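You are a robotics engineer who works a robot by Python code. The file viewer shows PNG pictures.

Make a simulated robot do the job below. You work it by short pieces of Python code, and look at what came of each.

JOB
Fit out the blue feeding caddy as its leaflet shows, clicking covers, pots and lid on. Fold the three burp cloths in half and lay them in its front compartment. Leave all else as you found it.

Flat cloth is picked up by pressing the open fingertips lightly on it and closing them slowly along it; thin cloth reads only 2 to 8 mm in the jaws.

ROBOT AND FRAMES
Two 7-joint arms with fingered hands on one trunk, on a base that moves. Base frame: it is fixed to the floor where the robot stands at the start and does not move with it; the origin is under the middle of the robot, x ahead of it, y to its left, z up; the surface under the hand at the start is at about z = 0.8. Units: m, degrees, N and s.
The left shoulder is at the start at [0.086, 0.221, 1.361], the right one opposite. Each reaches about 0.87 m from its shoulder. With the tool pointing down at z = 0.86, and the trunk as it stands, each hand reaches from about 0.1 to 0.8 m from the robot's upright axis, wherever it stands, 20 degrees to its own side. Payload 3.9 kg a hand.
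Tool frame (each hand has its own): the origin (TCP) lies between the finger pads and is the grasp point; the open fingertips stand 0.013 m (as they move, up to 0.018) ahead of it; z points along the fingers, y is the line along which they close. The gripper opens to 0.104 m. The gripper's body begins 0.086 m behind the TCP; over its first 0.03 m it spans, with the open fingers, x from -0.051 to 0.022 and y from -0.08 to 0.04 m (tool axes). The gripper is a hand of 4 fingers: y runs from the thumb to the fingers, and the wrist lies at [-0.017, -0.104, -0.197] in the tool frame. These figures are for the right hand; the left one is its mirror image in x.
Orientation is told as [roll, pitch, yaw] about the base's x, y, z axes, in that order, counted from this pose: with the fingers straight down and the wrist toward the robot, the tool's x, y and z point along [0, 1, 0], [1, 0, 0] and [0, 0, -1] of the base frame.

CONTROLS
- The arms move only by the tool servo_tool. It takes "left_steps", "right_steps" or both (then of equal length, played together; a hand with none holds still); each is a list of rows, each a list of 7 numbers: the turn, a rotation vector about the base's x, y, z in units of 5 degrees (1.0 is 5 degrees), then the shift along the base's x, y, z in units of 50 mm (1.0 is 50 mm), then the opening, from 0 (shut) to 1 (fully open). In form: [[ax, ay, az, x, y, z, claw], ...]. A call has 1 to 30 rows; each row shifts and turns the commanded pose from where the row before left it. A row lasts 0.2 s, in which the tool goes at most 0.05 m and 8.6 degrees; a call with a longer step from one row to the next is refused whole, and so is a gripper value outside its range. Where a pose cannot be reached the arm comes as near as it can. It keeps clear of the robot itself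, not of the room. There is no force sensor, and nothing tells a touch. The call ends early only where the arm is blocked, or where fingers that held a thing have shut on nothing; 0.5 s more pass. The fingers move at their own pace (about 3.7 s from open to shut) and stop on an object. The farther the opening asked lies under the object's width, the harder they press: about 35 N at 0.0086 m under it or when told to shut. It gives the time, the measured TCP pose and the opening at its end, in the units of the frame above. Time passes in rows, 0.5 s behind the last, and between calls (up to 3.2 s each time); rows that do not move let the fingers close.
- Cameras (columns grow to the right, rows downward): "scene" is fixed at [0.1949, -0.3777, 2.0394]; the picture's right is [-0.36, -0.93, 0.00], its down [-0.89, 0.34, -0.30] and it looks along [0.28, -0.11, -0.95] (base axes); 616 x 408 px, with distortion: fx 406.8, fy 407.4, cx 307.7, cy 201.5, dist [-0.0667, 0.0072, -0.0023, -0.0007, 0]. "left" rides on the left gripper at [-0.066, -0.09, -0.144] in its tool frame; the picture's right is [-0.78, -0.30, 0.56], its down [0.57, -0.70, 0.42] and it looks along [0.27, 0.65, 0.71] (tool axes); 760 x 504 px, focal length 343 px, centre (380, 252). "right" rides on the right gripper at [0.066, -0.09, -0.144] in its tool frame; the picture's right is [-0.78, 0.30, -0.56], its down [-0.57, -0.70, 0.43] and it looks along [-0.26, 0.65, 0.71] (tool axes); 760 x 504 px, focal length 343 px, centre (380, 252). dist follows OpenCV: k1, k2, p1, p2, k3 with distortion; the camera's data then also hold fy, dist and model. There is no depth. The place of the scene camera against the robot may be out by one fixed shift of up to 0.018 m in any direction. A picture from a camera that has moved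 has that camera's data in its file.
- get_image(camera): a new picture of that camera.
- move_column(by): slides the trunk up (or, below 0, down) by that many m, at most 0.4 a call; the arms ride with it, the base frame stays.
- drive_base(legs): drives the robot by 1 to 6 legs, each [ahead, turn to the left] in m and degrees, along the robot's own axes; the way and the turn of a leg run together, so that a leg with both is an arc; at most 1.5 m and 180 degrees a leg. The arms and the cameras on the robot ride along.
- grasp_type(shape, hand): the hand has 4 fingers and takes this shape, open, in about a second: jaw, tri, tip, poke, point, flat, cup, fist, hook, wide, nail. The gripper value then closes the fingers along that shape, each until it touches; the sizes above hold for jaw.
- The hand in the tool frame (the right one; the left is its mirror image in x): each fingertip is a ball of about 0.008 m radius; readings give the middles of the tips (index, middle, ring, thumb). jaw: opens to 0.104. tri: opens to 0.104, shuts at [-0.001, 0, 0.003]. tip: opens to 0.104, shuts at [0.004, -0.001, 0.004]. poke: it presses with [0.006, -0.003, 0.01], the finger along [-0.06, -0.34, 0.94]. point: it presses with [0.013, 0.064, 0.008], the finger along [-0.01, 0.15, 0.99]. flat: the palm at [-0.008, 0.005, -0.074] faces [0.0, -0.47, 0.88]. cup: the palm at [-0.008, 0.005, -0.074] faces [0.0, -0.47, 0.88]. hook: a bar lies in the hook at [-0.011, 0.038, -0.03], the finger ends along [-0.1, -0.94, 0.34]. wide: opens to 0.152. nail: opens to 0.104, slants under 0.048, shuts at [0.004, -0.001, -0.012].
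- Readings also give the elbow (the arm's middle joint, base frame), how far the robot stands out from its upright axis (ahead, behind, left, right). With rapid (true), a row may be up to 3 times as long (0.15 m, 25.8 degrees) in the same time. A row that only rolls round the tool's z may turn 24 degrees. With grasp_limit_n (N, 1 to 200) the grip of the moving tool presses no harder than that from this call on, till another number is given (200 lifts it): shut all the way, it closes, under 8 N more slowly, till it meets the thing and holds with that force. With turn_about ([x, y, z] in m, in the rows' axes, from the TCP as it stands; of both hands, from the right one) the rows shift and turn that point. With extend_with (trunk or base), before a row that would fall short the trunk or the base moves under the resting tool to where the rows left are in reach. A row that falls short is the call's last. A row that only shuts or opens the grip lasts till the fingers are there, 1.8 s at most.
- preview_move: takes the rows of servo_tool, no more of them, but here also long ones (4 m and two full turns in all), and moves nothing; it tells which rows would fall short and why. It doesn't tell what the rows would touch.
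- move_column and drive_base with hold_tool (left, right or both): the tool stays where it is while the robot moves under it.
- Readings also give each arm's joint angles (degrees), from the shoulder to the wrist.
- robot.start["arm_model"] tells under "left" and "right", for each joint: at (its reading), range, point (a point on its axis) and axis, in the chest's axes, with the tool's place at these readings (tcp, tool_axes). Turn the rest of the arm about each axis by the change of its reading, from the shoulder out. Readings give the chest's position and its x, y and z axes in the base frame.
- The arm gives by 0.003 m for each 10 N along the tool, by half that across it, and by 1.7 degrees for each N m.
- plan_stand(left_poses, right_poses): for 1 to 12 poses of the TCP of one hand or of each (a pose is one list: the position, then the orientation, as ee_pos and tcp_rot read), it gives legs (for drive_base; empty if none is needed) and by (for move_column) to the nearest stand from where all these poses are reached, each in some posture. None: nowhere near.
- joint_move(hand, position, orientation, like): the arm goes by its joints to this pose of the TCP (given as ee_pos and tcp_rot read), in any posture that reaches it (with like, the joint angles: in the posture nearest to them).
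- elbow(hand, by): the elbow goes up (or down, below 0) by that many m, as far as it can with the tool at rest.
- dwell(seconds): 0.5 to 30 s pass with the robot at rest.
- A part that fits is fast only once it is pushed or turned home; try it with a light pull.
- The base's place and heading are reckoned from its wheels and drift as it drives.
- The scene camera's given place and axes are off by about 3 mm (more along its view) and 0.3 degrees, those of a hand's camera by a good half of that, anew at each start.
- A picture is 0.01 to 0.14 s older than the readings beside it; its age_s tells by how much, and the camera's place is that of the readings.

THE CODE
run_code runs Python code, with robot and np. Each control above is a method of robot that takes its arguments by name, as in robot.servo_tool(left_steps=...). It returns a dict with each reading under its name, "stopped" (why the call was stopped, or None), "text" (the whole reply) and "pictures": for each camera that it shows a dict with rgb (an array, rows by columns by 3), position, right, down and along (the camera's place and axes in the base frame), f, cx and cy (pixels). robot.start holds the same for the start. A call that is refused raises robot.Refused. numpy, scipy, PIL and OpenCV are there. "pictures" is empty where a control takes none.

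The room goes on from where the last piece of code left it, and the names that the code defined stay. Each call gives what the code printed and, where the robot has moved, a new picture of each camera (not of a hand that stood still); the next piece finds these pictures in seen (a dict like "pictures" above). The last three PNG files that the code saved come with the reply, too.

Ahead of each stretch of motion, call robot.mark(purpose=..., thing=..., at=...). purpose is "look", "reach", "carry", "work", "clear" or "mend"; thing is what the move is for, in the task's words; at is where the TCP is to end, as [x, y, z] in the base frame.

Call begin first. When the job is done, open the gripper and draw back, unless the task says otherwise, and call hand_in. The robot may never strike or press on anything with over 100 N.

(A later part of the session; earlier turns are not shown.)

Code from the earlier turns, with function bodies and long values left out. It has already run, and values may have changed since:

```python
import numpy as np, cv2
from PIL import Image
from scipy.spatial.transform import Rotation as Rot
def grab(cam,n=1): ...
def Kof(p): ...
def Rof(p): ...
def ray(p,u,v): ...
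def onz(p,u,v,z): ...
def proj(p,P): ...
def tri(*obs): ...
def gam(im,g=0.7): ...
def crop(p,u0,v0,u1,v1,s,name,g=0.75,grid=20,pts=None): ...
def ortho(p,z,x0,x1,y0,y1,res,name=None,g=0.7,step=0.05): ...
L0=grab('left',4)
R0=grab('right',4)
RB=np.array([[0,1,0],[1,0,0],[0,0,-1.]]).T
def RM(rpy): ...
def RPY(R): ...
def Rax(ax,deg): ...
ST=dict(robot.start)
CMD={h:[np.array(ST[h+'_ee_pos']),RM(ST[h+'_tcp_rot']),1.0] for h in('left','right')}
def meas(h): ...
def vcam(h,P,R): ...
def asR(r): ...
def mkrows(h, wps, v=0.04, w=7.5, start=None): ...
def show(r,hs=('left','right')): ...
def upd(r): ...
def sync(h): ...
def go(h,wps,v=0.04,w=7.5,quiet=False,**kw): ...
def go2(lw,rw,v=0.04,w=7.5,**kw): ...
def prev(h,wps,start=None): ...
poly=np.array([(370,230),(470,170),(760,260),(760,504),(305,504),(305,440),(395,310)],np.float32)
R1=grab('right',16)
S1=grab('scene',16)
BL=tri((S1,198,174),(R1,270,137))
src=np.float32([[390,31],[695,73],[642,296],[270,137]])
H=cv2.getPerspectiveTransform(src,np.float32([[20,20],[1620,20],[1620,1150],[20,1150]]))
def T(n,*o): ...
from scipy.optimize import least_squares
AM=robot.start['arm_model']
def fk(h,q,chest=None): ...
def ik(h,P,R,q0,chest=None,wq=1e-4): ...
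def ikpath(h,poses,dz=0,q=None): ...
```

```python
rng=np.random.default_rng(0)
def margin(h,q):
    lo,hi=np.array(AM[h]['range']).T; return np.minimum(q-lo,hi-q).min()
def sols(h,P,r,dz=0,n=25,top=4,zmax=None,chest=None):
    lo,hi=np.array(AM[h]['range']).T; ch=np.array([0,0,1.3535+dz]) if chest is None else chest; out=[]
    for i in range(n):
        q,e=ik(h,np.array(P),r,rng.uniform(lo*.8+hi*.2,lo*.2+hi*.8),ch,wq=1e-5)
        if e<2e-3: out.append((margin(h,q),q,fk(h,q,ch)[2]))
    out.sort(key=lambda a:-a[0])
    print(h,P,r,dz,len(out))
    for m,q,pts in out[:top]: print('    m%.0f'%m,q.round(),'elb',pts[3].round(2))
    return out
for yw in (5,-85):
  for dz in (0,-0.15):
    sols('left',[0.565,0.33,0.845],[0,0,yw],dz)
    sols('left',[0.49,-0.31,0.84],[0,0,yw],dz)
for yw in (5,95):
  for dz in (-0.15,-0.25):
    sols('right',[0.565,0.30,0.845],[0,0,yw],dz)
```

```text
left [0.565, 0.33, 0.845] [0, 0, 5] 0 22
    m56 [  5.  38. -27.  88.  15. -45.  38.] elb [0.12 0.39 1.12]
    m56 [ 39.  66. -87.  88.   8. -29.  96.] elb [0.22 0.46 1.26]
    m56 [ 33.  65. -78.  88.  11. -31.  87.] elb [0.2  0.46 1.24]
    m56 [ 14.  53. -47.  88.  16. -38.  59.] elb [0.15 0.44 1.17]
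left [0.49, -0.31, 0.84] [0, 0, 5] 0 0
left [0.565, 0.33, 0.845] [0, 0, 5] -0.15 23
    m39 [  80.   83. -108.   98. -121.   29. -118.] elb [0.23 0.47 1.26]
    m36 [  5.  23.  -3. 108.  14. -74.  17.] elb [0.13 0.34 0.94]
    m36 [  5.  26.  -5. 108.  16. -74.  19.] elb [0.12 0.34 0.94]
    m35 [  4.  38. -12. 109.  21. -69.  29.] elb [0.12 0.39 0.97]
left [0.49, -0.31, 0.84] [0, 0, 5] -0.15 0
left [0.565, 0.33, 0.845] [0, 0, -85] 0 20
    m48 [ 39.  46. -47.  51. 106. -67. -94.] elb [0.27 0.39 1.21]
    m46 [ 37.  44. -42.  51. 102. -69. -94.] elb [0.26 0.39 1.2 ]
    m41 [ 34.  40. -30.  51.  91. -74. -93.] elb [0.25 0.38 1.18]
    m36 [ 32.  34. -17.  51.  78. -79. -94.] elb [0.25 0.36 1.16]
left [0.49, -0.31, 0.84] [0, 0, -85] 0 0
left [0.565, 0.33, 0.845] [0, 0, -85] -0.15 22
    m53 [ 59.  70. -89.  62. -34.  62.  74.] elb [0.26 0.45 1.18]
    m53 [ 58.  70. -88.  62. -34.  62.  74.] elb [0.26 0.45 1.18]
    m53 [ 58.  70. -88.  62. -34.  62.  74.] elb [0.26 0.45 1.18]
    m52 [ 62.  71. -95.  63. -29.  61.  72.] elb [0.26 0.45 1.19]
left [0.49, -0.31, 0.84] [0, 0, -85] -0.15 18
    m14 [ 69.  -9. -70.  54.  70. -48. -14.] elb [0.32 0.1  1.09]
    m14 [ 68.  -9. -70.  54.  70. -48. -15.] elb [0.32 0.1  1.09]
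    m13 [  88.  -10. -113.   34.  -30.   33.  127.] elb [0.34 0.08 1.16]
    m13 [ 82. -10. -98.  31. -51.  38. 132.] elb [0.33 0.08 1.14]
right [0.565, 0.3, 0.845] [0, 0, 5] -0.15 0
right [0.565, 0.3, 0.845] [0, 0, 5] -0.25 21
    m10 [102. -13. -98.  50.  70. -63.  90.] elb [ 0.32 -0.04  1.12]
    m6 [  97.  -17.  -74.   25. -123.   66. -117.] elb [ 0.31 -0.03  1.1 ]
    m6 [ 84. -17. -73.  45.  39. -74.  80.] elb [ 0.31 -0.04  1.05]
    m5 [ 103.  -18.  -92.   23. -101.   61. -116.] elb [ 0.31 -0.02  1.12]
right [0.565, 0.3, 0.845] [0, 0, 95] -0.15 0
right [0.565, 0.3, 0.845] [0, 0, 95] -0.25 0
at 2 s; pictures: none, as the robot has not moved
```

```python
def fk(h,q,chest=None):
    m=AM[h]
    if chest is None: cp,cR=np.array(ST['chest position']),np.array(ST['chest axes']).T
    else: cp,cR=chest
    R=np.eye(3);t=np.zeros(3);pts=[]
    for i in range(7):
        p=np.array(m['point'][i]);a=np.array(m['axis'][i]); pts.append(cR@(R@p+t)+cp)
        Ri=Rax(a,q[i]-m['at'][i]); t=R@(p-Ri@p)+t; R=R@Ri
    return cR@(R@np.array(m['tcp'])+t)+cp, cR@R@np.array(m['tool_axes']).T, np.array(pts)
def CH(dz,hd,x=0,y=0): return (np.array([x,y,1.3535+dz]),Rax([0,0,1],hd))
def ikm(h,P,R,q0,chest=None):
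    # IK that drifts away from the limits
    lo,hi=np.array(AM[h]['range']).T; R=asR(R); q0=np.clip(q0,lo+1,hi-1)
    def f(q):
        p,r,pts=fk(h,q,chest)
        return np.r_[(p-P)*30,3*Rot.from_matrix(r@R.T).as_rotvec(),(q-q0)*2e-4,np.maximum(0,35-np.minimum(q-lo,hi-q))*1e-3]
    s=least_squares(f,q0,bounds=(lo,hi),max_nfev=60); return s.x,np.linalg.norm(s.fun[:6])/30
def ikpath(h,poses,chest=None,q=None):
    q=np.array(ST[h+'_joint angles'] if q is None else q,float)
    for P,r in poses:
        q,e=ikm(h,np.array(P),r,q,chest); pts=fk(h,q,chest)[2]
        print('  ',np.round(P,3),np.round(RPY(asR(r))),'err %.3f m%.0f'%(e,margin(h,q)),q.round(),'elb',pts[3].round(2),'wr',pts[5].round(2))
    return q
Rl=Rax([0,1,0],-15)@RM([0,0,-85])
PS=[([0.565,0.33,0.93],[0,0,-85]),([0.565,0.33,0.845],[0,0,-85]),([0.45,0.1,0.95],[0,0,-85]),([0.49,-0.31,0.93],[0,0,-88]),([0.49,-0.31,0.835],[0,0,-88]),
([0.66,0.11,0.90],Rl),([0.55,0.04,0.84],[0,0,-45]),([0.585,-0.21,0.85],[0,0,-45]),([0.49,-0.385,0.85],[0,0,-45]),([0.69,-0.2,0.84],Rl),([0.49,-0.455,0.93],[0,-20,-60]),([0.43,-0.34,0.98],[0,-20,2]),([0.64,0.3,0.97],[0,-20,5])]
for hd,dz in((-20,-0.12),(-25,-0.12)):
  for q in([39,46,-47,51,106,-67,-94],[59,70,-89,62,-34,62,74]):
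    print(hd,dz); ikpath('left',PS,CH(dz,hd),q)
```

```text
-20 -0.12
   [0.565 0.33  0.93 ] [  0.   0. -85.] err 0.000 m37 [-15.  75.  14.  95. 111. -78. -72.] elb [0.22 0.46 1.17] wr [0.57 0.44 1.13]
   [0.565 0.33  0.845] [  0.   0. -85.] err 0.000 m41 [-10.  68.   4.  88. 105. -74. -78.] elb [0.23 0.44 1.13] wr [0.57 0.44 1.04]
   [0.45 0.1  0.95] [  0.   0. -85.] err 0.000 m5 [-18.  71.   6. 139.  87. -63. -29.] elb [0.21 0.45 1.14] wr [0.46 0.21 1.15]
   [ 0.49 -0.31  0.93] [  0.   0. -88.] err 0.000 m50 [ 63.  27. -67.  90.  65. -53.   5.] elb [0.42 0.14 1.13] wr [ 0.5  -0.21  1.13]
   [ 0.49  -0.31   0.835] [  0.   0. -88.] err 0.000 m44 [ 57.  21. -72.  80.  61. -44.  -0.] elb [0.4  0.13 1.1 ] wr [ 0.5  -0.21  1.03]
   [0.66 0.11 0.9 ] [ 15.  -1. -85.] err 0.000 m42 [ 17.  67. -23. 102.  86. -52. -51.] elb [0.31 0.4  1.13] wr [0.62 0.22 1.09]
   [0.55 0.04 0.84] [  0.   0. -45.] err 0.000 m25 [  1.  50. -26. 119.  34. -56.  17.] elb [0.24 0.38 1.04] wr [0.49 0.13 1.04]
   [ 0.585 -0.21   0.85 ] [  0.   0. -45.] err 0.000 m43 [ 35.  20. -47.  87.  21. -63.  31.] elb [0.35 0.18 1.02] wr [ 0.52 -0.12  1.05]
   [ 0.49  -0.385  0.85 ] [  0.   0. -45.] err 0.000 m27 [ 61.   4. -77.  65.  29. -56.  61.] elb [0.37 0.04 1.1 ] wr [ 0.43 -0.3   1.05]
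   [ 0.69 -0.2   0.84] [ 15.  -1. -85.] err 0.000 m51 [ 57.  28. -62.  64.  69. -39. -30.] elb [0.42 0.16 1.11] wr [ 0.65 -0.09  1.03]
   [ 0.49  -0.455  0.93 ] [  0. -20. -60.] err 0.000 m27 [ 62.   4. -73.  66.  14. -39.  58.] elb [0.37 0.04 1.1 ] wr [ 0.42 -0.3   1.08]
   [ 0.43 -0.34  0.98] [  0. -20.   2.] err 0.000 m13 [  93.    3.  -98.   88.   45. -102.  131.] elb [ 0.38 -0.02  1.24] wr [ 0.26 -0.33  1.13]
   [0.64 0.3  0.97] [  0. -20.   5.] err 0.000 m24 [  67.  116. -113.  120.  -12.  -33.  127.] elb [0.24 0.44 1.33] wr [0.47 0.3  1.12]
-20 -0.12
   [0.565 0.33  0.93 ] [  0.   0. -85.] err 0.000 m41 [ 50. 106. -95.  84. -17.  58.  64.] elb [0.28 0.44 1.3 ] wr [0.57 0.44 1.13]
   [0.565 0.33  0.845] [  0.   0. -85.] err 0.000 m50 [ 43.  96. -97.  77. -10.  52.  55.] elb [0.3  0.43 1.26] wr [0.57 0.44 1.04]
   [0.45 0.1  0.95] [  0.   0. -85.] err 0.000 m20 [ 51. 109. -84. 124. -46.  30. 107.] elb [0.27 0.44 1.32] wr [0.46 0.21 1.15]
   [ 0.49 -0.31  0.93] [  0.   0. -88.] err 0.000 m53 [ 78.  32. -85.  91.  75. -39.  11.] elb [0.44 0.13 1.21] wr [ 0.5  -0.21  1.13]
   [ 0.49  -0.31   0.835] [  0.   0. -88.] err 0.000 m48 [ 71.  25. -89.  81.  71. -32.   9.] elb [0.43 0.12 1.16] wr [ 0.5  -0.21  1.03]
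   [0.66 0.11 0.9 ] [ 15.  -1. -85.] err 0.000 m41 [ 51.  85. -71. 103. 110. -30. -56.] elb [0.35 0.39 1.24] wr [0.62 0.22 1.09]
   [0.55 0.04 0.84] [  0.   0. -45.] err 0.000 m24 [ 18.  73. -53. 120.  32. -39.  42.] elb [0.31 0.41 1.14] wr [0.49 0.13 1.04]
   [ 0.585 -0.21   0.85 ] [  0.   0. -45.] err 0.000 m54 [ 50.  34. -69.  90.  32. -53.  50.] elb [0.4  0.2  1.09] wr [ 0.52 -0.12  1.05]
   [ 0.49  -0.385  0.85 ] [  0.   0. -45.] err 0.000 m29 [ 67.   6. -85.  66.  34. -53.  67.] elb [0.38 0.04 1.12] wr [ 0.43 -0.3   1.05]
   [ 0.69 -0.2   0.84] [ 15.  -1. -85.] err 0.000 m54 [ 61.  31. -71.  64.  75. -34. -27.] elb [0.43 0.16 1.13] wr [ 0.65 -0.09  1.03]
   [ 0.49  -0.455  0.93 ] [  0. -20. -60.] err 0.000 m27 [ 63.   4. -75.  66.  15. -39.  60.] elb [0.37 0.04 1.1 ] wr [ 0.42 -0.3   1.08]
   [ 0.43 -0.34  0.98] [  0. -20.   2.] err 0.000 m9 [  86.    2.  -93.   86.   36. -106.  126.] elb [ 0.38 -0.01  1.2 ] wr [ 0.26 -0.33  1.13]
   [0.64 0.3  0.97] [  0. -20.   5.] err 0.000 m24 [  66.  116. -112.  120.  -12.  -33.  127.] elb [0.24 0.44 1.33] wr [0.47 0.3  1.12]
-25 -0.12
   [0.565 0.33  0.93 ] [  0.   0. -85.] err 0.000 m10 [  73.  114. -106.   93.  154.  -57.  -98.] elb [0.29 0.42 1.33] wr [0.57 0.44 1.13]
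   [0.565 0.33  0.845] [  0.   0. -85.] err 0.000 m15 [ -3.  98. -31.  85. 149. -53. -99.] elb [0.3  0.43 1.26] wr [0.57 0.44 1.04]
   [0.45 0.1  0.95] [  0.   0. -85.] err 0.000 m3 [ 12. 123. -35. 141. 135. -21. -53.] elb [0.28 0.39 1.38] wr [0.46 0.21 1.15]
   [ 0.49 -0.31  0.93] [  0.   0. -88.] err 0.000 m48 [ 60.  34. -66.  96.  63. -53.   8.] elb [0.44 0.14 1.14] wr [ 0.5  -0.21  1.13]
   [ 0.49  -0.31   0.835] [  0.   0. -88.] err 0.000 m52 [ 54.  29. -71.  86.  59. -44.   4.] elb [0.42 0.13 1.1 ] wr [ 0.5  -0.21  1.03]
   [0.66 0.11 0.9 ] [ 15.  -1. -85.] err 0.000 m39 [  6.  71. -14. 105.  88. -50. -52.] elb [0.32 0.4  1.14] wr [0.62 0.22 1.09]
   [0.55 0.04 0.84] [  0.   0. -45.] err 0.000 m22 [ -9.  48. -17. 122.  33. -57.  14.] elb [0.23 0.37 1.03] wr [0.49 0.13 1.04]
   [ 0.585 -0.21   0.85 ] [  0.   0. -45.] err 0.000 m48 [ 30.  25. -43.  92.  20. -64.  32.] elb [0.35 0.18 1.01] wr [ 0.52 -0.12  1.05]
   [ 0.49  -0.385  0.85 ] [  0.   0. -45.] err 0.000 m31 [ 53.   8. -67.  71.  21. -62.  58.] elb [0.37 0.05 1.07] wr [ 0.43 -0.3   1.05]
   [ 0.69 -0.2   0.84] [ 15.  -1. -85.] err 0.000 m57 [ 49.  34. -53.  71.  62. -42. -27.] elb [0.42 0.17 1.09] wr [ 0.65 -0.09  1.03]
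   [ 0.49  -0.455  0.93 ] [  0. -20. -60.] err 0.000 m30 [ 53.   7. -64.  72.   9. -44.  52.] elb [0.37 0.04 1.07] wr [ 0.42 -0.3   1.08]
   [ 0.43 -0.34  0.98] [  0. -20.   2.] err 0.000 m5 [  46.   -8.  -63.   79.  -20. -110.   91.] elb [0.3  0.   1.04] wr [ 0.26 -0.33  1.13]
   [0.64 0.3  0.97] [  0. -20.   5.] err 0.000 m20 [-22.  32.  21. 124.  13. -58.  30.] elb [0.15 0.35 1.  ] wr [0.47 0.3  1.12]
-25 -0.12
   [0.565 0.33  0.93 ] [  0.   0. -85.] err 0.000 m34 [  50.  113. -102.   86.  -11.   57.   58.] elb [0.29 0.42 1.32] wr [0.57 0.44 1.13]
   [0.565 0.33  0.845] [  0.   0. -85.] err 0.000 m42 [  43.  102. -105.   80.   -1.   52.   48.] elb [0.32 0.41 1.28] wr [0.57 0.44 1.04]
   [0.45 0.1  0.95] [  0.   0. -85.] err 0.000 m16 [ 57. 118. -96. 128. -40.  28.  99.] elb [0.27 0.42 1.34] wr [0.46 0.21 1.15]
   [ 0.49 -0.31  0.93] [  0.   0. -88.] err 0.000 m47 [ 84.  40. -94.  97.  76. -32.  19.] elb [0.46 0.12 1.25] wr [ 0.5  -0.21  1.13]
   [ 0.49  -0.31   0.835] [  0.   0. -88.] err 0.000 m49 [ 75.  33. -98.  87.  68. -25.  20.] elb [0.45 0.11 1.19] wr [ 0.5  -0.21  1.03]
   [0.66 0.11 0.9 ] [ 15.  -1. -85.] err 0.000 m38 [ 53.  93. -76. 106. 118. -26. -61.] elb [0.36 0.38 1.27] wr [0.62 0.22 1.09]
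   [0.55 0.04 0.84] [  0.   0. -45.] err 0.000 m21 [ 16.  83. -56. 123.  26. -32.  54.] elb [0.33 0.4  1.18] wr [0.49 0.13 1.04]
   [ 0.585 -0.21   0.85 ] [  0.   0. -45.] err 0.000 m49 [ 46.  41. -66.  95.  30. -54.  52.] elb [0.42 0.21 1.09] wr [ 0.52 -0.12  1.05]
   [ 0.49  -0.385  0.85 ] [  0.   0. -45.] err 0.000 m35 [ 60.  12. -77.  72.  28. -58.  65.] elb [0.39 0.05 1.1 ] wr [ 0.43 -0.3   1.05]
   [ 0.69 -0.2   0.84] [ 15.  -1. -85.] err 0.000 m61 [ 54.  38. -65.  72.  68. -36. -23.] elb [0.44 0.17 1.12] wr [ 0.65 -0.09  1.03]
   [ 0.49  -0.455  0.93 ] [  0. -20. -60.] err 0.000 m31 [ 55.   8. -66.  72.  10. -43.  54.] elb [0.38 0.04 1.07] wr [ 0.42 -0.3   1.08]
   [ 0.43 -0.34  0.98] [  0. -20.   2.] err 0.000 m4 [  47.   -7.  -64.   80.  -19. -111.   92.] elb [0.31 0.   1.04] wr [ 0.26 -0.33  1.13]
   [0.64 0.3  0.97] [  0. -20.   5.] err 0.000 m20 [-22.  32.  21. 124.  13. -58.  31.] elb [0.15 0.35 1.01] wr [0.47 0.3  1.12]
at 2 s; pictures: none, as the robot has not moved
```

```python
def pv(h,wps,v=0.1,w=15):
    rows,_=mkrows(h,wps,v=v,w=w)
    r=robot.preview_move(**{h+'_steps':rows}); print(r['text']); return r
r=pv('left',[([0.45,0.1,0.96],[0,0,-20],1),([0.42,0.35,0.98],[0,0,-65],1)]); print(r.keys())
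pv('left',[([0.45,0.1,0.96],[0,0,0],1),([0.36,0.33,1.0],[0,0,0],1)])
Rz=Rax([0,0,1],20)
Pw=np.array([0.44,-0.62,0.95]); Rw=RM([0,-10,45])
c=vcam('right',Pw,Rw); print(c['position'],proj(c,[[0.535,-0.197,0.872],[0.545,-0.492,0.872],[0.43,-0.2,0.872],[0.44,-0.49,0.872],[0.49,-0.385,0.85],[0.48,-0.24,0.95],[0.27,-0.2,0.87]]).round())
print(Rz@Pw,RPY(Rz@Rw))
pv('right',[(Rz@Pw+[0,0,0.12],Rz@Rw,1)])
sols_=None
ikpath('right',[(Pw,Rw)],CH(-0.12,-20))
ikpath('right',[([0.40,-0.58,0.96],[0,0,20])],CH(-0.12,-20))
```

```text
left hand would fall short: row 4, 5 (row 4: joint 3, 5 at its end (1 is at the shoulder); short by 0.011 m and 2.0 degrees; another posture of the arm reaches the last pose; with extend_with the robot looks for a place from which the rows are in reach)
left fingertips at the last pose, as now bent (base frame): [[0.434, 0.292, 0.977], [0.455, 0.3, 0.976], [0.477, 0.311, 0.98], [0.394, 0.405, 0.979]]
dict_keys(['stopped', 'text', 'left hand would fall short', 'left fingertips at the last pose, as now bent (base frame)', 'pictures'])
every row is in reach
left fingertips at the last pose, as now bent (base frame): [[0.419, 0.318, 0.997], [0.42, 0.341, 0.996], [0.42, 0.365, 1.0], [0.3, 0.33, 0.999]]
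[ 0.3132 -0.6543  1.0756] [[ 258.   34.]
 [ 351.  219.]
 [ 165.   -7.]
 [ 250.  211.]
 [ 260.  146.]
 [ 248.  -35.]
 [ -86. -118.]]
[ 0.6255 -0.4321  0.95  ] [ -0. -10.  65.]
every row is in reach
right fingertips at the last pose, as now bent (base frame): [[0.639, -0.373, 1.077], [0.661, -0.382, 1.076], [0.682, -0.393, 1.08], [0.6, -0.485, 1.058]]
   [ 0.44 -0.62  0.95] [  0. -10.  45.] err 0.000 m31 [ 41.  56. -15.  55. 101. -84. -74.] elb [ 0.09 -0.5   1.14] wr [ 0.36 -0.73  1.13]
   [ 0.4  -0.58  0.96] [ 0.  0. 20.] err 0.000 m39 [ 15.  55.   1.  96.  76. -76. -31.] elb [-0.   -0.48  1.08] wr [ 0.31 -0.63  1.16]
at 2 s; pictures: scene
```

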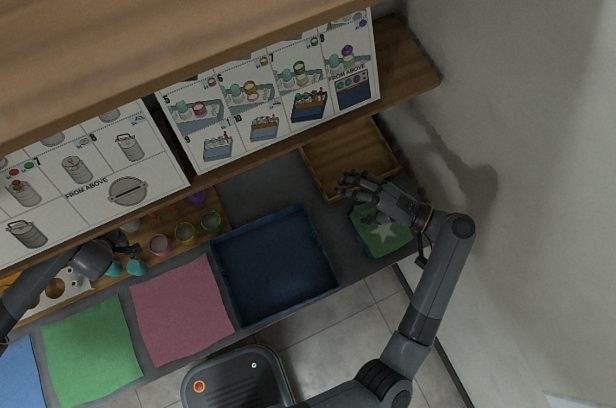

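```python
PT=np.array([[0.535,-0.197,0.872],[0.545,-0.492,0.872],[0.43,-0.2,0.872],[0.44,-0.49,0.872],[0.49,-0.385,0.96],[0.48,-0.24,0.97],[0.49,-0.46,0.96],[0.43,-0.2,0.81],[0.545,-0.492,0.81]])
res=[]
for z in (0.92,0.95,0.98):
  for y in (-0.57,-0.6,-0.63):
    for x in (0.36,0.40,0.44):
      for pt in range(-40,5,10):
        for yw in range(20,85,10):
          for rl in (-10,0,10,20):
            c=vcam('right',[x,y,z],RM([rl,pt,yw])); uv=proj(c,PT)
            m=min(uv[:,0].min(),760-uv[:,0].max(),uv[:,1].min(),504-uv[:,1].max(),*[-cv2.pointPolygonTest(poly,tuple(map(float,q)),True) for q in uv])
            if m>25: res.append((round(float(np.linalg.norm(c['position']-[0.49,-0.35,0.87])),3),round(m),x,y,z,rl,pt,yw,c['position'].round(2).tolist()))
res.sort(); print(len(res)); print(*res[:25],sep='\n')
```

```text
370
(0.36, 28, 0.44, -0.57, 0.92, 10, -30, 30, [0.29, -0.61, 1.01])
(0.363, 48, 0.44, -0.57, 0.92, 0, -40, 40, [0.27, -0.62, 0.97])
(0.365, 46, 0.44, -0.57, 0.92, -10, -40, 50, [0.27, -0.63, 0.96])
(0.369, 27, 0.44, -0.57, 0.95, 20, -10, 20, [0.33, -0.6, 1.09])
(0.372, 37, 0.44, -0.57, 0.95, 10, -30, 30, [0.29, -0.61, 1.04])
(0.373, 33, 0.44, -0.57, 0.95, 0, -40, 40, [0.27, -0.62, 1.0])
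(0.373, 42, 0.44, -0.57, 0.95, 0, -30, 40, [0.28, -0.62, 1.03])
(0.374, 40, 0.44, -0.57, 0.95, -10, -30, 50, [0.28, -0.62, 1.02])
(0.374, 46, 0.44, -0.57, 0.95, -10, -40, 50, [0.27, -0.63, 0.99])
(0.375, 36, 0.4, -0.57, 0.92, -10, -40, 40, [0.23, -0.6, 0.96])
(0.376, 31, 0.44, -0.57, 0.92, 10, -40, 40, [0.29, -0.65, 0.98])
(0.378, 25, 0.44, -0.57, 0.92, -10, -30, 60, [0.29, -0.65, 0.99])
(0.378, 33, 0.44, -0.57, 0.92, 0, -40, 50, [0.29, -0.65, 0.97])
(0.382, 26, 0.4, -0.57, 0.95, 0, -30, 30, [0.24, -0.59, 1.03])
(0.383, 32, 0.4, -0.57, 0.95, -10, -40, 40, [0.23, -0.6, 0.99])
(0.384, 25, 0.44, -0.57, 0.95, 20, -20, 30, [0.31, -0.63, 1.07])
(0.385, 36, 0.4, -0.57, 0.92, 20, -40, 20, [0.24, -0.62, 0.98])
(0.385, 44, 0.44, -0.57, 0.98, -10, -40, 50, [0.27, -0.63, 1.02])
(0.386, 26, 0.44, -0.57, 0.95, 20, -30, 30, [0.3, -0.64, 1.04])
(0.386, 29, 0.44, -0.57, 0.95, 10, -40, 40, [0.29, -0.65, 1.01])
(0.386, 30, 0.44, -0.57, 0.98, 0, -20, 40, [0.3, -0.61, 1.08])
(0.386, 35, 0.44, -0.57, 0.95, 10, -30, 40, [0.3, -0.64, 1.04])
(0.386, 37, 0.4, -0.57, 0.92, 10, -40, 30, [0.24, -0.62, 0.98])
(0.386, 40, 0.44, -0.6, 0.92, 0, -40, 40, [0.27, -0.65, 0.97])
(0.387, 31, 0.44, -0.57, 0.95, 0, -30, 50, [0.29, -0.64, 1.03])
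at 2 s; pictures: none, as the robot has not moved
```

```python
def interp(h,qa,qb,chest=None,n=9):
    for s in np.linspace(0,1,n):
        q=qa*(1-s)+qb*s; p,R,pts=fk(h,q,chest); print('    tcp',p.round(2),'wr',pts[5].round(2),'elb',pts[3].round(2))
qa=ikpath('left',[([0.52,0.06,0.955],[0,0,0]),([0.40,0.16,0.97],[0,0,0])],CH(0,0))
qb=ikpath('left',[([0.40,0.36,1.0],[0,0,-50])],CH(0,0),[10,55,-25,105,60,-55,-10])
interp('left',qa,qb,CH(0,0))
qb=ikpath('left',[([0.36,0.42,1.05],[0,0,-35])],CH(0,0),[10,55,-25,105,60,-55,-10])
interp('left',qa,qb,CH(0,0))
```

```text
[0.52  0.06  0.955] [0. 0. 0.] err 0.000 m24 [  79.   47.  -98.  103. -140.   58.  -85.] elb [0.35 0.35 1.35] wr [0.42 0.08 1.15]
   [0.4  0.16 0.97] [0. 0. 0.] err 0.000 m10 [  84.   69. -113.  133. -154.   60.  -72.] elb [0.29 0.43 1.4 ] wr [0.3  0.18 1.17]
   [0.4  0.36 1.  ] [  0.   0. -50.] err 0.000 m19 [-25.  56.  12. 125.  80. -64. -39.] elb [-0.01  0.46  1.21] wr [0.35 0.45 1.2 ]
    tcp [0.4  0.16 0.97] wr [0.3  0.18 1.17] elb [0.29 0.43 1.4 ]
    tcp [0.3  0.03 0.99] wr [0.28 0.14 1.19] elb [0.28 0.44 1.36]
    tcp [ 0.28 -0.07  1.11] wr [0.29 0.11 1.23] elb [0.27 0.44 1.31]
    tcp [ 0.36 -0.1   1.24] wr [0.32 0.12 1.26] elb [0.24 0.45 1.27]
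    tcp [ 0.49 -0.02  1.3 ] wr [0.36 0.16 1.28] elb [0.2  0.46 1.24]
    tcp [0.59 0.12 1.26] wr [0.4  0.22 1.28] elb [0.16 0.46 1.21]
    tcp [0.6  0.26 1.15] wr [0.41 0.3  1.25] elb [0.11 0.47 1.2 ]
    tcp [0.52 0.34 1.05] wr [0.39 0.38 1.22] elb [0.05 0.47 1.2 ]
    tcp [0.4  0.36 1.  ] wr [0.35 0.45 1.2 ] elb [-0.01  0.46  1.21]
   [0.36 0.42 1.05] [  0.   0. -35.] err 0.000 m13 [-32.  43.  31. 131.  75. -76. -32.] elb [-0.05  0.42  1.18] wr [0.28 0.49 1.25]
    tcp [0.4  0.16 0.97] wr [0.3  0.18 1.17] elb [0.29 0.43 1.4 ]
    tcp [0.29 0.01 1.01] wr [0.28 0.12 1.2 ] elb [0.29 0.43 1.35]
    tcp [ 0.27 -0.1   1.15] wr [0.29 0.1  1.24] elb [0.27 0.43 1.3 ]
    tcp [ 0.35 -0.11  1.31] wr [0.31 0.1  1.29] elb [0.24 0.44 1.25]
    tcp [ 0.49 -0.01  1.38] wr [0.35 0.15 1.32] elb [0.2  0.44 1.21]
    tcp [0.59 0.16 1.34] wr [0.38 0.23 1.32] elb [0.15 0.44 1.18]
    tcp [0.59 0.31 1.21] wr [0.39 0.32 1.3 ] elb [0.08 0.44 1.16]
    tcp [0.5 0.4 1.1] wr [0.35 0.42 1.26] elb [0.02 0.43 1.16]
    tcp [0.36 0.42 1.05] wr [0.28 0.49 1.25] elb [-0.05  0.42  1.18]
at 2 s; pictures: none, as the robot has not moved
```

```python
def HR(yaw,pitch=0,lean=0):
    # heading yaw; pitch<0 tips the fingers forward (about the hand's x); lean about the closing line
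    return Rax([0,0,1],yaw)@Rax([1,0,0],lean)@Rax([0,1,0],pitch)@RB
A=[([0.50,0.03,0.965],HR(-10,-5),1),([0.37,0.03,1.0],HR(-45,-15),1)]
pv('left',A,v=0.04,w=7)
qa=ikpath('left',[a[:2] for a in A])
WATCH=([0.44,-0.58,0.95],[8,-28,33],1)
pv('right',[WATCH])
```

```text
every row is in reach
left fingertips at the last pose, as now bent (base frame): [[0.402, -0.019, 1.012], [0.419, -0.004, 1.012], [0.435, 0.014, 1.015], [0.329, 0.071, 0.983]]
   [0.5   0.03  0.965] [ -0.  -5. -10.] err 0.000 m15 [  82.   46. -102.  109. -149.   57.  -82.] elb [0.35 0.34 1.36] wr [0.38 0.07 1.15]
   [0.37 0.03 1.  ] [  0. -15. -45.] err 0.000 m9 [  22.   66.  -53.  135. -154.   39. -143.] elb [0.17 0.47 1.24] wr [0.27 0.15 1.16]
every row is in reach
right fingertips at the last pose, as now bent (base frame): [[0.477, -0.54, 0.976], [0.492, -0.558, 0.973], [0.505, -0.578, 0.974], [0.396, -0.608, 0.921]]
at 2 s; pictures: scene
```

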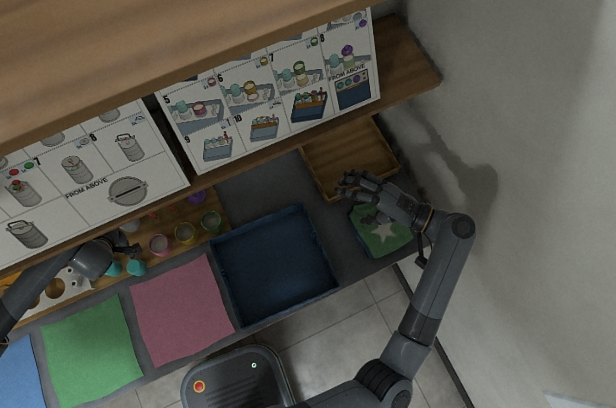

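```python
A=[([0.52,0.01,0.955],HR(-8,-4),1),([0.39,0.02,1.0],HR(-48,-15),1)]
robot.mark(purpose='reach',thing='rack',at=[0.39,0.02,1.0])
go2(A,[WATCH],v=0.035,w=7)
L2=grab('left',6);R2=grab('right',8);S2=grab('scene',12)
crop(R2,0,0,760,504,2,'a.png',grid=50)
crop(S2,0,200,180,380,8,'b.png')
```

```text
left pos [0.3895 0.0206 1.0003] rot [0.2, -14.9, -48.0] open 0.1037 err [-0.5  0.6  0.3] angerr [ 0.2 -0.1  0.1] 
   q [45.0, 68.2, -71.8, 131.5, -155.9, 34.8, -130.2] elb [0.235, 0.46, 1.2889]
right pos [ 0.4395 -0.5798  0.9501] rot [8.0, -28.0, 33.3] open 0.1037 err [-0.5  0.2  0.1] angerr [-0.  -0.   0.3] 
   q [1.0, 51.1, 25.5, 52.8, 110.3, -81.7, -84.9] elb [0.1011, -0.4559, 1.1832]
  stopped None t 4.8 chest [0.0002, -0.0001, 1.3535] base [0.0011, -0.0038, -0.2]
at 5 s; pictures: scene, right, left, a.png, b.png
```

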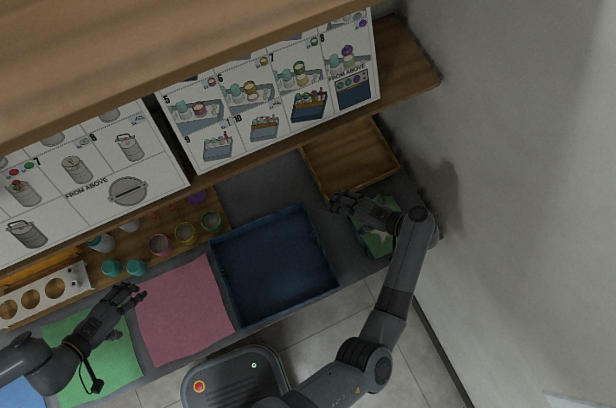

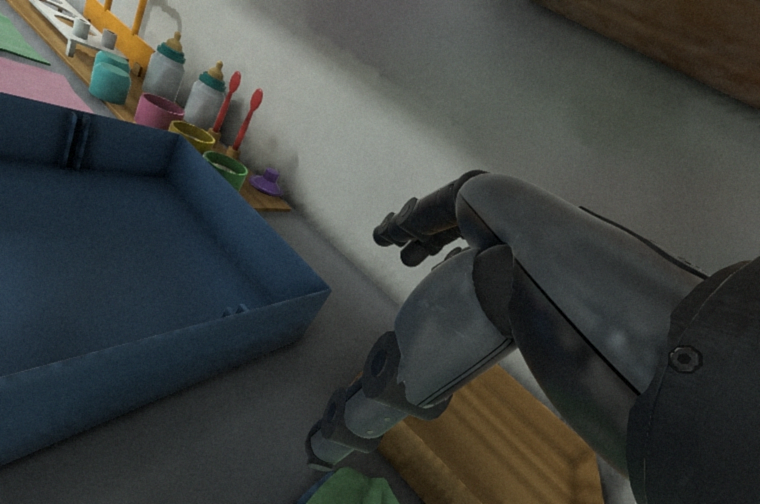

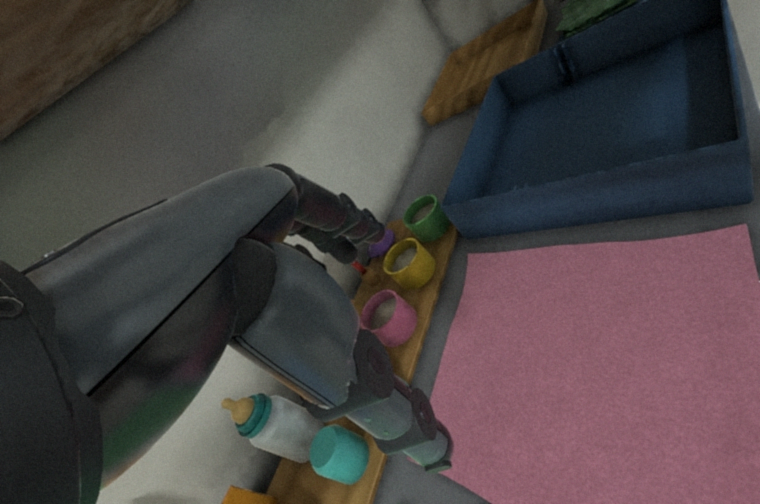

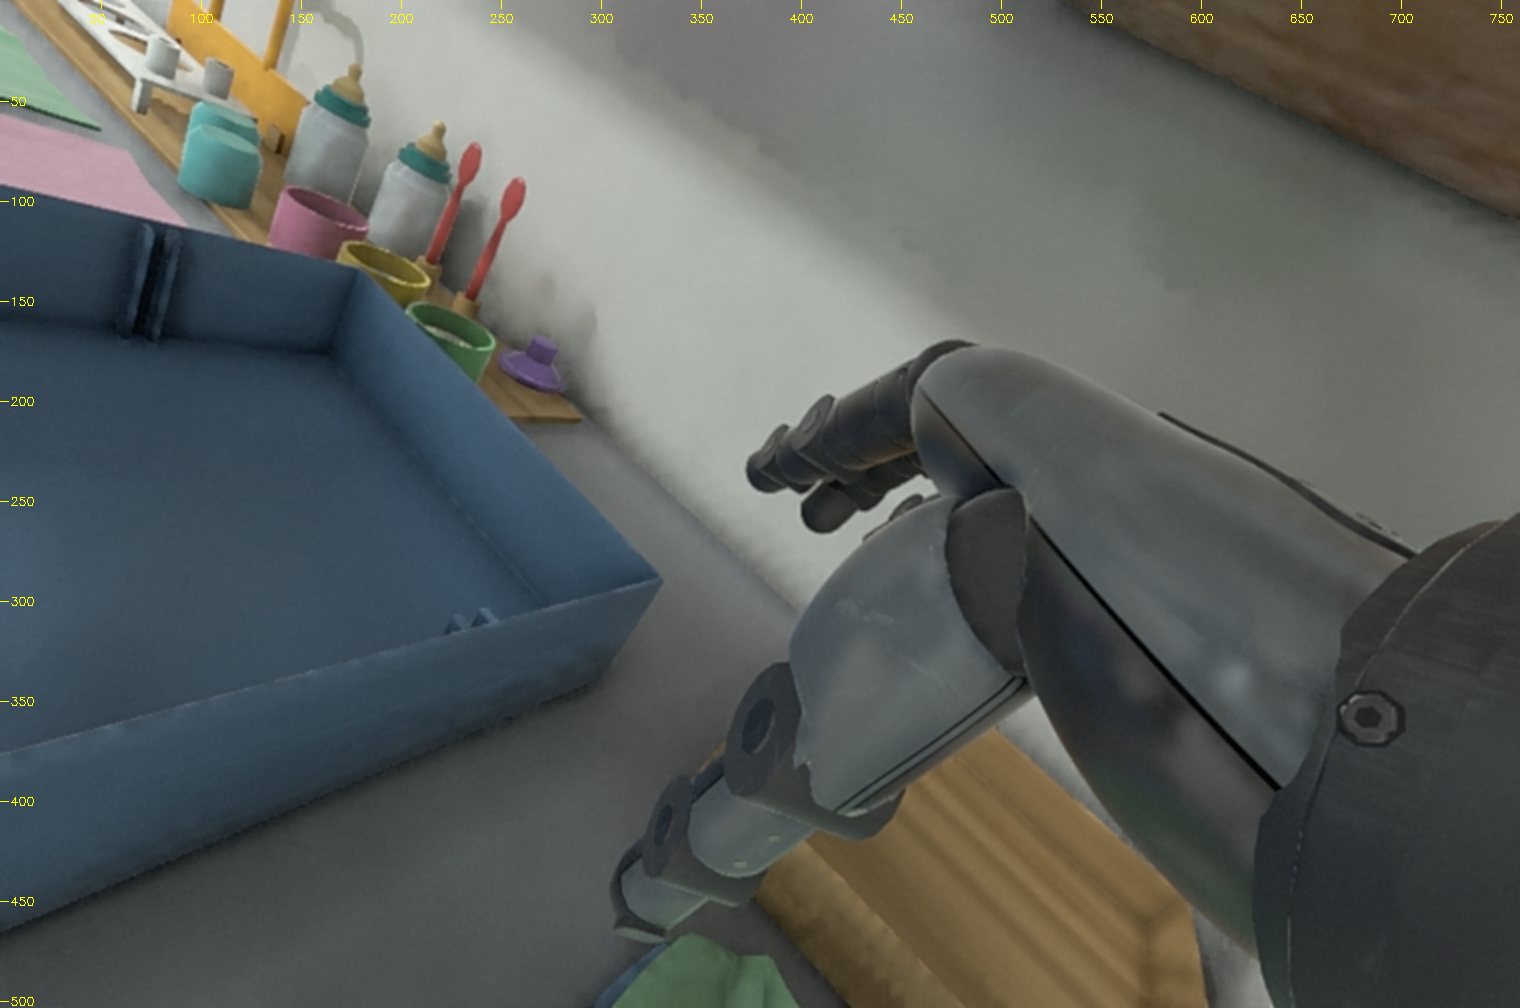

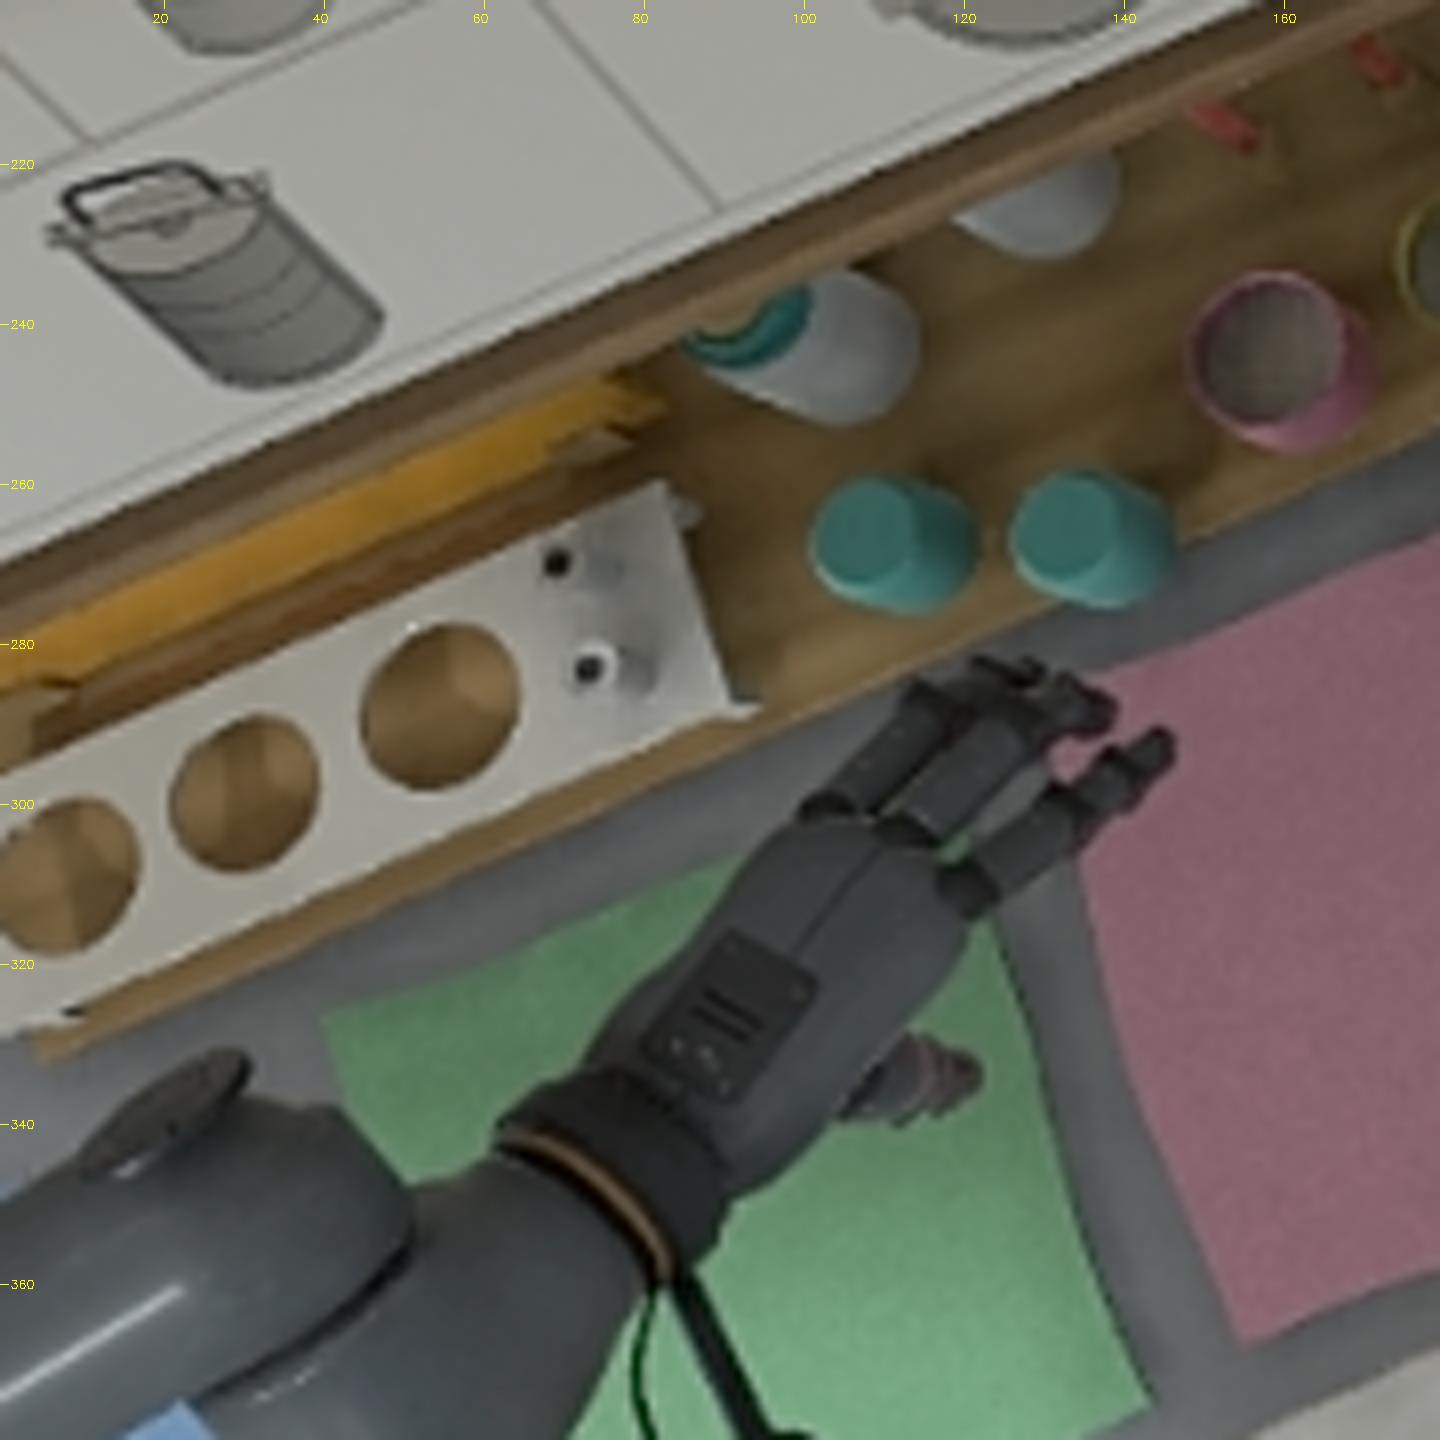

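```python
TW=4.7 # table heading
def shelf_gap(P):  # distance of points to the lower shelf slab
    P=np.atleast_2d(P); dx=(0.52-0.082*P[:,1])-P[:,0]; dz=1.228-P[:,2]
    return np.where((dx>0)&(dz>0),np.hypot(dx,dz),np.maximum(dx,dz))
HP=np.array([[x,y,z] for x in(-.025,.051) for y in(-.069,.075) for z in(0.012,-0.06)]+[[-0.08,-0.1,-0.15]])
def sweep(h,qa,qb,chest=None):
    pa=fk(h,qa,chest)[0];pb=fk(h,qb,chest)[0]; dev=0;g=1;zl=9;body=9;zt=9
    for s in np.linspace(0,1,17):
        p,R,pts=fk(h,qa*(1-s)+qb*s,chest); d=pb-pa; t=np.clip((p-pa)@d/(d@d+1e-9),0,1)
        dev=max(dev,np.linalg.norm(p-pa-t*d)); W=p+HP@R.T
        g=min(g,shelf_gap(W).min(),shelf_gap(pts[3:6]).min()-0.07); zl=min(zl,W[:,2].min()); body=min(body,np.hypot(W[:,0],W[:,1]).min()); zt=min(zt,p[2])
    return np.round([dev,g,zl,body,min(pa[2],pb[2])-zt],3)
qa=np.array(ST['left_joint angles'])
for P,R in (([0.42,0.15,1.0],HR(-80)),([0.42,0.25,1.0],HR(-75)),([0.42,0.35,1.0],HR(-65)),([0.40,0.1,1.0],HR(-70,-15)),([0.38,0.2,1.0],HR(-65,-10)),([0.42,0.25,0.97],HR(-75))):
  for like in ([30,70,-50,125,70,-40,0],[55,85,-85,120,-30,35,90],[55,85,-85,125,60,-20,20]):
    qb,e=ikm('left',np.array(P),R,np.array(like,float)); print(P,RPY(R).round(),qb.round(),round(e,4),sweep('left',qa,qb))
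```

```text
[0.42, 0.15, 1.0] [  0.   0. -80.] [ 19.  71. -40. 130.  81. -52. -32.] 0.0 [ 0.3   -0.047  0.971  0.24   0.   ]
[0.42, 0.15, 1.0] [  0.   0. -80.] [ 63.  82. -97. 111. -56.  29. 111.] 0.0 [0.023 0.017 0.924 0.249 0.012]
[0.42, 0.15, 1.0] [  0.   0. -80.] [ 53.  83. -79. 131.  90. -33. -30.] 0.0 [ 0.241 -0.014  0.971  0.23   0.   ]
[0.42, 0.25, 1.0] [  0.   0. -75.] [  8.  85. -29. 126.  99. -46. -47.] 0.0 [ 0.293 -0.072  0.971  0.245  0.   ]
[0.42, 0.25, 1.0] [  0.   0. -75.] [ 53.  94. -91. 110. -42.  33.  92.] 0.0 [0.026 0.018 0.913 0.249 0.017]
[0.42, 0.25, 1.0] [  0.   0. -75.] [ 47.  95. -73. 127. 112. -33. -52.] 0.0 [ 0.248 -0.035  0.971  0.243  0.   ]
[0.42, 0.35, 1.0] [  0.   0. -65.] [ -0.  98. -25. 117. 121. -39. -62.] 0.0 [ 0.275 -0.06   0.971  0.249  0.001]
[0.42, 0.35, 1.0] [  0.   0. -65.] [ 46. 102. -90. 105. -26.  34.  78.] 0.0 [0.033 0.027 0.901 0.249 0.027]
[0.42, 0.35, 1.0] [  0.   0. -65.] [ 42. 104. -71. 118. 131. -34. -69.] 0.0 [ 0.252 -0.034  0.966  0.247  0.004]
[0.4, 0.1, 1.0] [  0. -15. -70.] [  9.  72. -42. 136.  70. -31. -21.] 0.0 [ 0.254 -0.024  0.971  0.224  0.   ]
[0.4, 0.1, 1.0] [  0. -15. -70.] [ 38.  81. -79. 119. -47.  13. 101.] 0.0 [0.052 0.081 0.94  0.249 0.001]
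[0.4, 0.1, 1.0] [  0. -15. -70.] [  55.   84. -101.  129.   10.    1.   45.] 0.0 [0.127 0.081 0.961 0.21  0.   ]
[0.38, 0.2, 1.0] [  0. -10. -65.] [-10.  88. -23. 138.  89. -27. -34.] 0.0 [ 0.247 -0.016  0.971  0.235  0.   ]
[0.38, 0.2, 1.0] [  0. -10. -65.] [ 16.  96. -62. 122. -35.  17.  87.] 0.0 [0.045 0.094 0.935 0.249 0.002]
[0.38, 0.2, 1.0] [  0. -10. -65.] [ 43. 101. -80. 140.  98. -11. -36.] 0.0 [0.194 0.013 0.971 0.207 0.   ]
[0.42, 0.25, 0.97] [  0.   0. -75.] [ 10.  82. -35. 123.  97. -44. -48.] 0.0 [ 0.283 -0.053  0.953  0.244  0.   ]
[0.42, 0.25, 0.97] [  0.   0. -75.] [ 51.  90. -93. 107. -40.  30.  88.] 0.0 [0.029 0.032 0.901 0.249 0.009]
[0.42, 0.25, 0.97] [  0.   0. -75.] [ 43.  92. -73. 124. 109. -31. -53.] 0.0 [ 0.236 -0.016  0.953  0.243  0.   ]
at 5 s; pictures: none, as the robot has not moved
```

```python
out=[]
for x in (0.34,0.38,0.42):
 for y in (0.1,0.2,0.3):
  for z in (0.95,0.98):
   for yw,pt in ((-45,-10),(-60,0),(-60,-10),(-75,0),(-45,0)):
    for like in ([45,90,-80,130,55,-20,10],[65,90,-100,125,40,-20,40]):
      qb,e=ikm('left',np.array([x,y,z]),HR(yw,pt),np.array(like,float))
      if e<1e-3 and qb[5]<-10 and qb[4]>10 and margin('left',qb)>8:
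        s=sweep('left',qa,qb)
        if s[0]<0.185: out.append((s[1],[x,y,z],yw,pt,qb.round(1),s,fk('left',qb)[2][3].round(2)))
out.sort(key=lambda a:-a[0])
for o in out[:25]: print(*o[1:])
```

```text
[0.34, 0.1, 0.95] -75 0 [  65.2   76.9 -116.3  134.6   20.1  -16.3   34. ] [0.173 0.119 0.938 0.184 0.   ] [0.24 0.47 1.36]
[0.34, 0.1, 0.95] -75 0 [  62.    77.4 -112.6  135.3   24.1  -17.9   29.3] [0.177 0.118 0.938 0.185 0.   ] [0.23 0.47 1.35]
[0.38, 0.1, 0.98] -60 0 [  68.2   78.4 -114.1  135.3   13.6  -22.2   54.8] [0.17  0.099 0.968 0.198 0.   ] [0.24 0.47 1.37]
[0.38, 0.1, 0.95] -75 0 [  69.9   73.7 -115.6  130.1   33.9  -14.3   25.8] [0.171 0.084 0.938 0.195 0.   ] [0.26 0.46 1.36]
[0.42, 0.1, 0.95] -60 -10 [ 37.   74.9 -84.1 125.3  19.1 -14.6  36.5] [0.148 0.081 0.926 0.218 0.   ] [0.19 0.48 1.29]
[0.42, 0.2, 0.98] -45 0 [  65.3   91.1 -113.3  130.8   11.1  -15.2   61.8] [0.117 0.078 0.964 0.217 0.   ] [0.18 0.49 1.39]
[0.42, 0.1, 0.98] -60 -10 [ 45.3  79.1 -90.1 129.2  17.2 -13.9  42.9] [0.151 0.077 0.956 0.216 0.   ] [0.2  0.49 1.32]
[0.42, 0.1, 0.95] -60 0 [  67.6   71.8 -112.8  124.8   16.4  -17.9   54.2] [0.15  0.076 0.938 0.211 0.   ] [0.26 0.45 1.35]
[0.38, 0.1, 0.95] -60 0 [ 45.6  75.7 -93.2 132.8  22.1 -27.4  38.4] [0.179 0.074 0.938 0.205 0.   ] [0.21 0.48 1.31]
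[0.42, 0.2, 0.95] -45 0 [ 36.7  87.  -84.3 129.   22.5 -20.4  44.5] [0.134 0.069 0.938 0.223 0.   ] [0.16 0.5  1.34]
[0.42, 0.1, 0.98] -60 0 [  72.3   75.1 -113.6  129.8   23.4  -19.3   49.8] [0.164 0.062 0.968 0.207 0.   ] [0.25 0.46 1.37]
[0.42, 0.2, 0.98] -45 0 [ 43.7  91.5 -88.3 133.5  26.7 -20.7  43.8] [0.144 0.06  0.968 0.22  0.   ] [0.16 0.5  1.37]
[0.42, 0.2, 0.95] -60 0 [ 53.5  87.2 -97.4 128.6  52.7 -14.7   9.7] [0.147 0.055 0.938 0.215 0.   ] [0.19 0.49 1.36]
[0.42, 0.1, 0.95] -75 0 [  74.    70.1 -114.4  125.1   51.2  -13.2   13.8] [0.173 0.049 0.938 0.203 0.   ] [0.27 0.44 1.37]
[0.38, 0.2, 0.95] -75 0 [  69.6   88.4 -112.   132.3   84.7  -14.1  -28.8] [0.17  0.048 0.938 0.201 0.   ] [0.2  0.49 1.4 ]
[0.42, 0.2, 0.98] -60 0 [  71.6   90.2 -114.   132.1   53.2  -12.1   13.4] [0.149 0.048 0.968 0.208 0.   ] [0.19 0.49 1.4 ]
[0.34, 0.3, 0.95] -60 0 [  61.3  106.1 -109.6  134.8  103.5  -10.5  -47.3] [0.149 0.045 0.938 0.205 0.   ] [0.11 0.5  1.43]
[0.42, 0.3, 0.98] -45 0 [ 43.9 102.7 -87.3 131.   64.5 -11.    5.9] [0.142 0.033 0.968 0.224 0.   ] [0.12 0.51 1.41]
[0.34, 0.3, 0.95] -60 0 [ 34.1 106.4 -80.7 135.1 102.5 -11.9 -45.4] [0.164 0.031 0.938 0.213 0.   ] [0.1  0.51 1.42]
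[0.38, 0.3, 0.95] -60 0 [ 53.3 101.3 -95.8 129.1 107.1 -14.4 -46.7] [0.176 0.028 0.938 0.22  0.   ] [0.13 0.5  1.41]
[0.42, 0.2, 0.98] -60 0 [ 47.9  90.9 -85.9 133.1  63.2 -20.2   1.6] [0.176 0.028 0.968 0.219 0.   ] [0.17 0.5  1.37]
at 5 s; pictures: none, as the robot has not moved
```

```python
def armgap(h,q,chest=None):
    p,R,pts=fk(h,q,chest)
    # joint 6 axis gives the side offset of the forearm
    q2=np.array(q,float); q2[5]+=1; R2=fk(h,q2,chest)[1]; a6=Rot.from_matrix(R2@R.T).as_rotvec(); a6/=np.linalg.norm(a6)
    q2=np.array(q,float); q2[4]+=1; R2=fk(h,q2,chest)[1]; a5=Rot.from_matrix(R2@R.T).as_rotvec(); a5/=np.linalg.norm(a5)
    w=pts[5]; e=pts[4]+a5*((w-pts[4])@a5); s=np.linspace(0,1,10)[:,None]
    o=(w-e)/np.linalg.norm(w-e)
    C=np.r_[pts[3]*(1-s)+pts[4]*s,pts[4]*(1-s)+e*s,e*(1-s)+(w+0.01*o)*s]
    return round(float(shelf_gap(C).min()-0.045),3),e.round(3)
print('start',armgap('left',robot.start['left_joint angles']))
B=np.array([0.42,0.2,0.97]);RBq=HR(-47)
qb,e=ikm('left',B,RBq,np.array([45,88,-92,130,22,-19,47.])); print(qb,e,sweep('left',qa,qb),[armgap('left',qa*(1-s)+qb*s)[0] for s in np.linspace(0,1,9)])
```

```text
start (-0.003, array([0.544, 0.041, 1.183]))
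[  64.4018   89.696  -113.2969  128.7946   10.1249  -13.3406   61.0169] 9.739353961100623e-06 [0.113 0.079 0.958 0.218 0.   ] [0.116, 0.12, 0.124, 0.129, 0.135, 0.139, 0.118, 0.101, 0.094]
at 5 s; pictures: none, as the robot has not moved
```

```python
qb,e=ik('left',B,RBq,np.array([48,88,-95,130,22,-19,47.]),None); sw=sweep('left',qa,qb); print(qb,e,sw)
if sw[1]>0.055 and sw[0]<0.18:
    robot.mark(purpose='reach',thing='rack',at=B.tolist())
    r=upd(robot.joint_move(hand='left',position=B.tolist(),orientation=RPY(RBq).tolist(),like=qb.tolist()))
    CMD['left'][:2]=[B,RBq]; show(r)
    L3=grab('left',6)
```

```text
[ 49.4537  90.377  -95.8498 131.2983  23.8313 -17.748   45.3975] 9.222156810814351e-06 [0.133 0.077 0.958 0.218 0.   ]
left pos [0.4197 0.2003 0.9696] rot [-0.1, -0.1, -46.9] open 0.1037 err [-0.3  0.3 -0.4] angerr [-0.1  0.   0.1] 
   q [46.4, 90.5, -92.4, 131.6, 25.7, -18.3, 43.2] elb [0.165, 0.5011, 1.3637]
right pos [ 0.4395 -0.5797  0.9499] rot [8.0, -28.0, 33.2] open 0.1037 err [-0.5  0.3 -0.1] angerr [ 0.  -0.   0.2] 
   q [0.9, 51.1, 25.5, 53.0, 110.4, -81.7, -84.8] elb [0.101, -0.4561, 1.1821]
  stopped None t 9.0 chest [0.0002, -0.0002, 1.3528] base [0.0011, -0.0038, -0.2]
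at 9 s; pictures: scene, left
```

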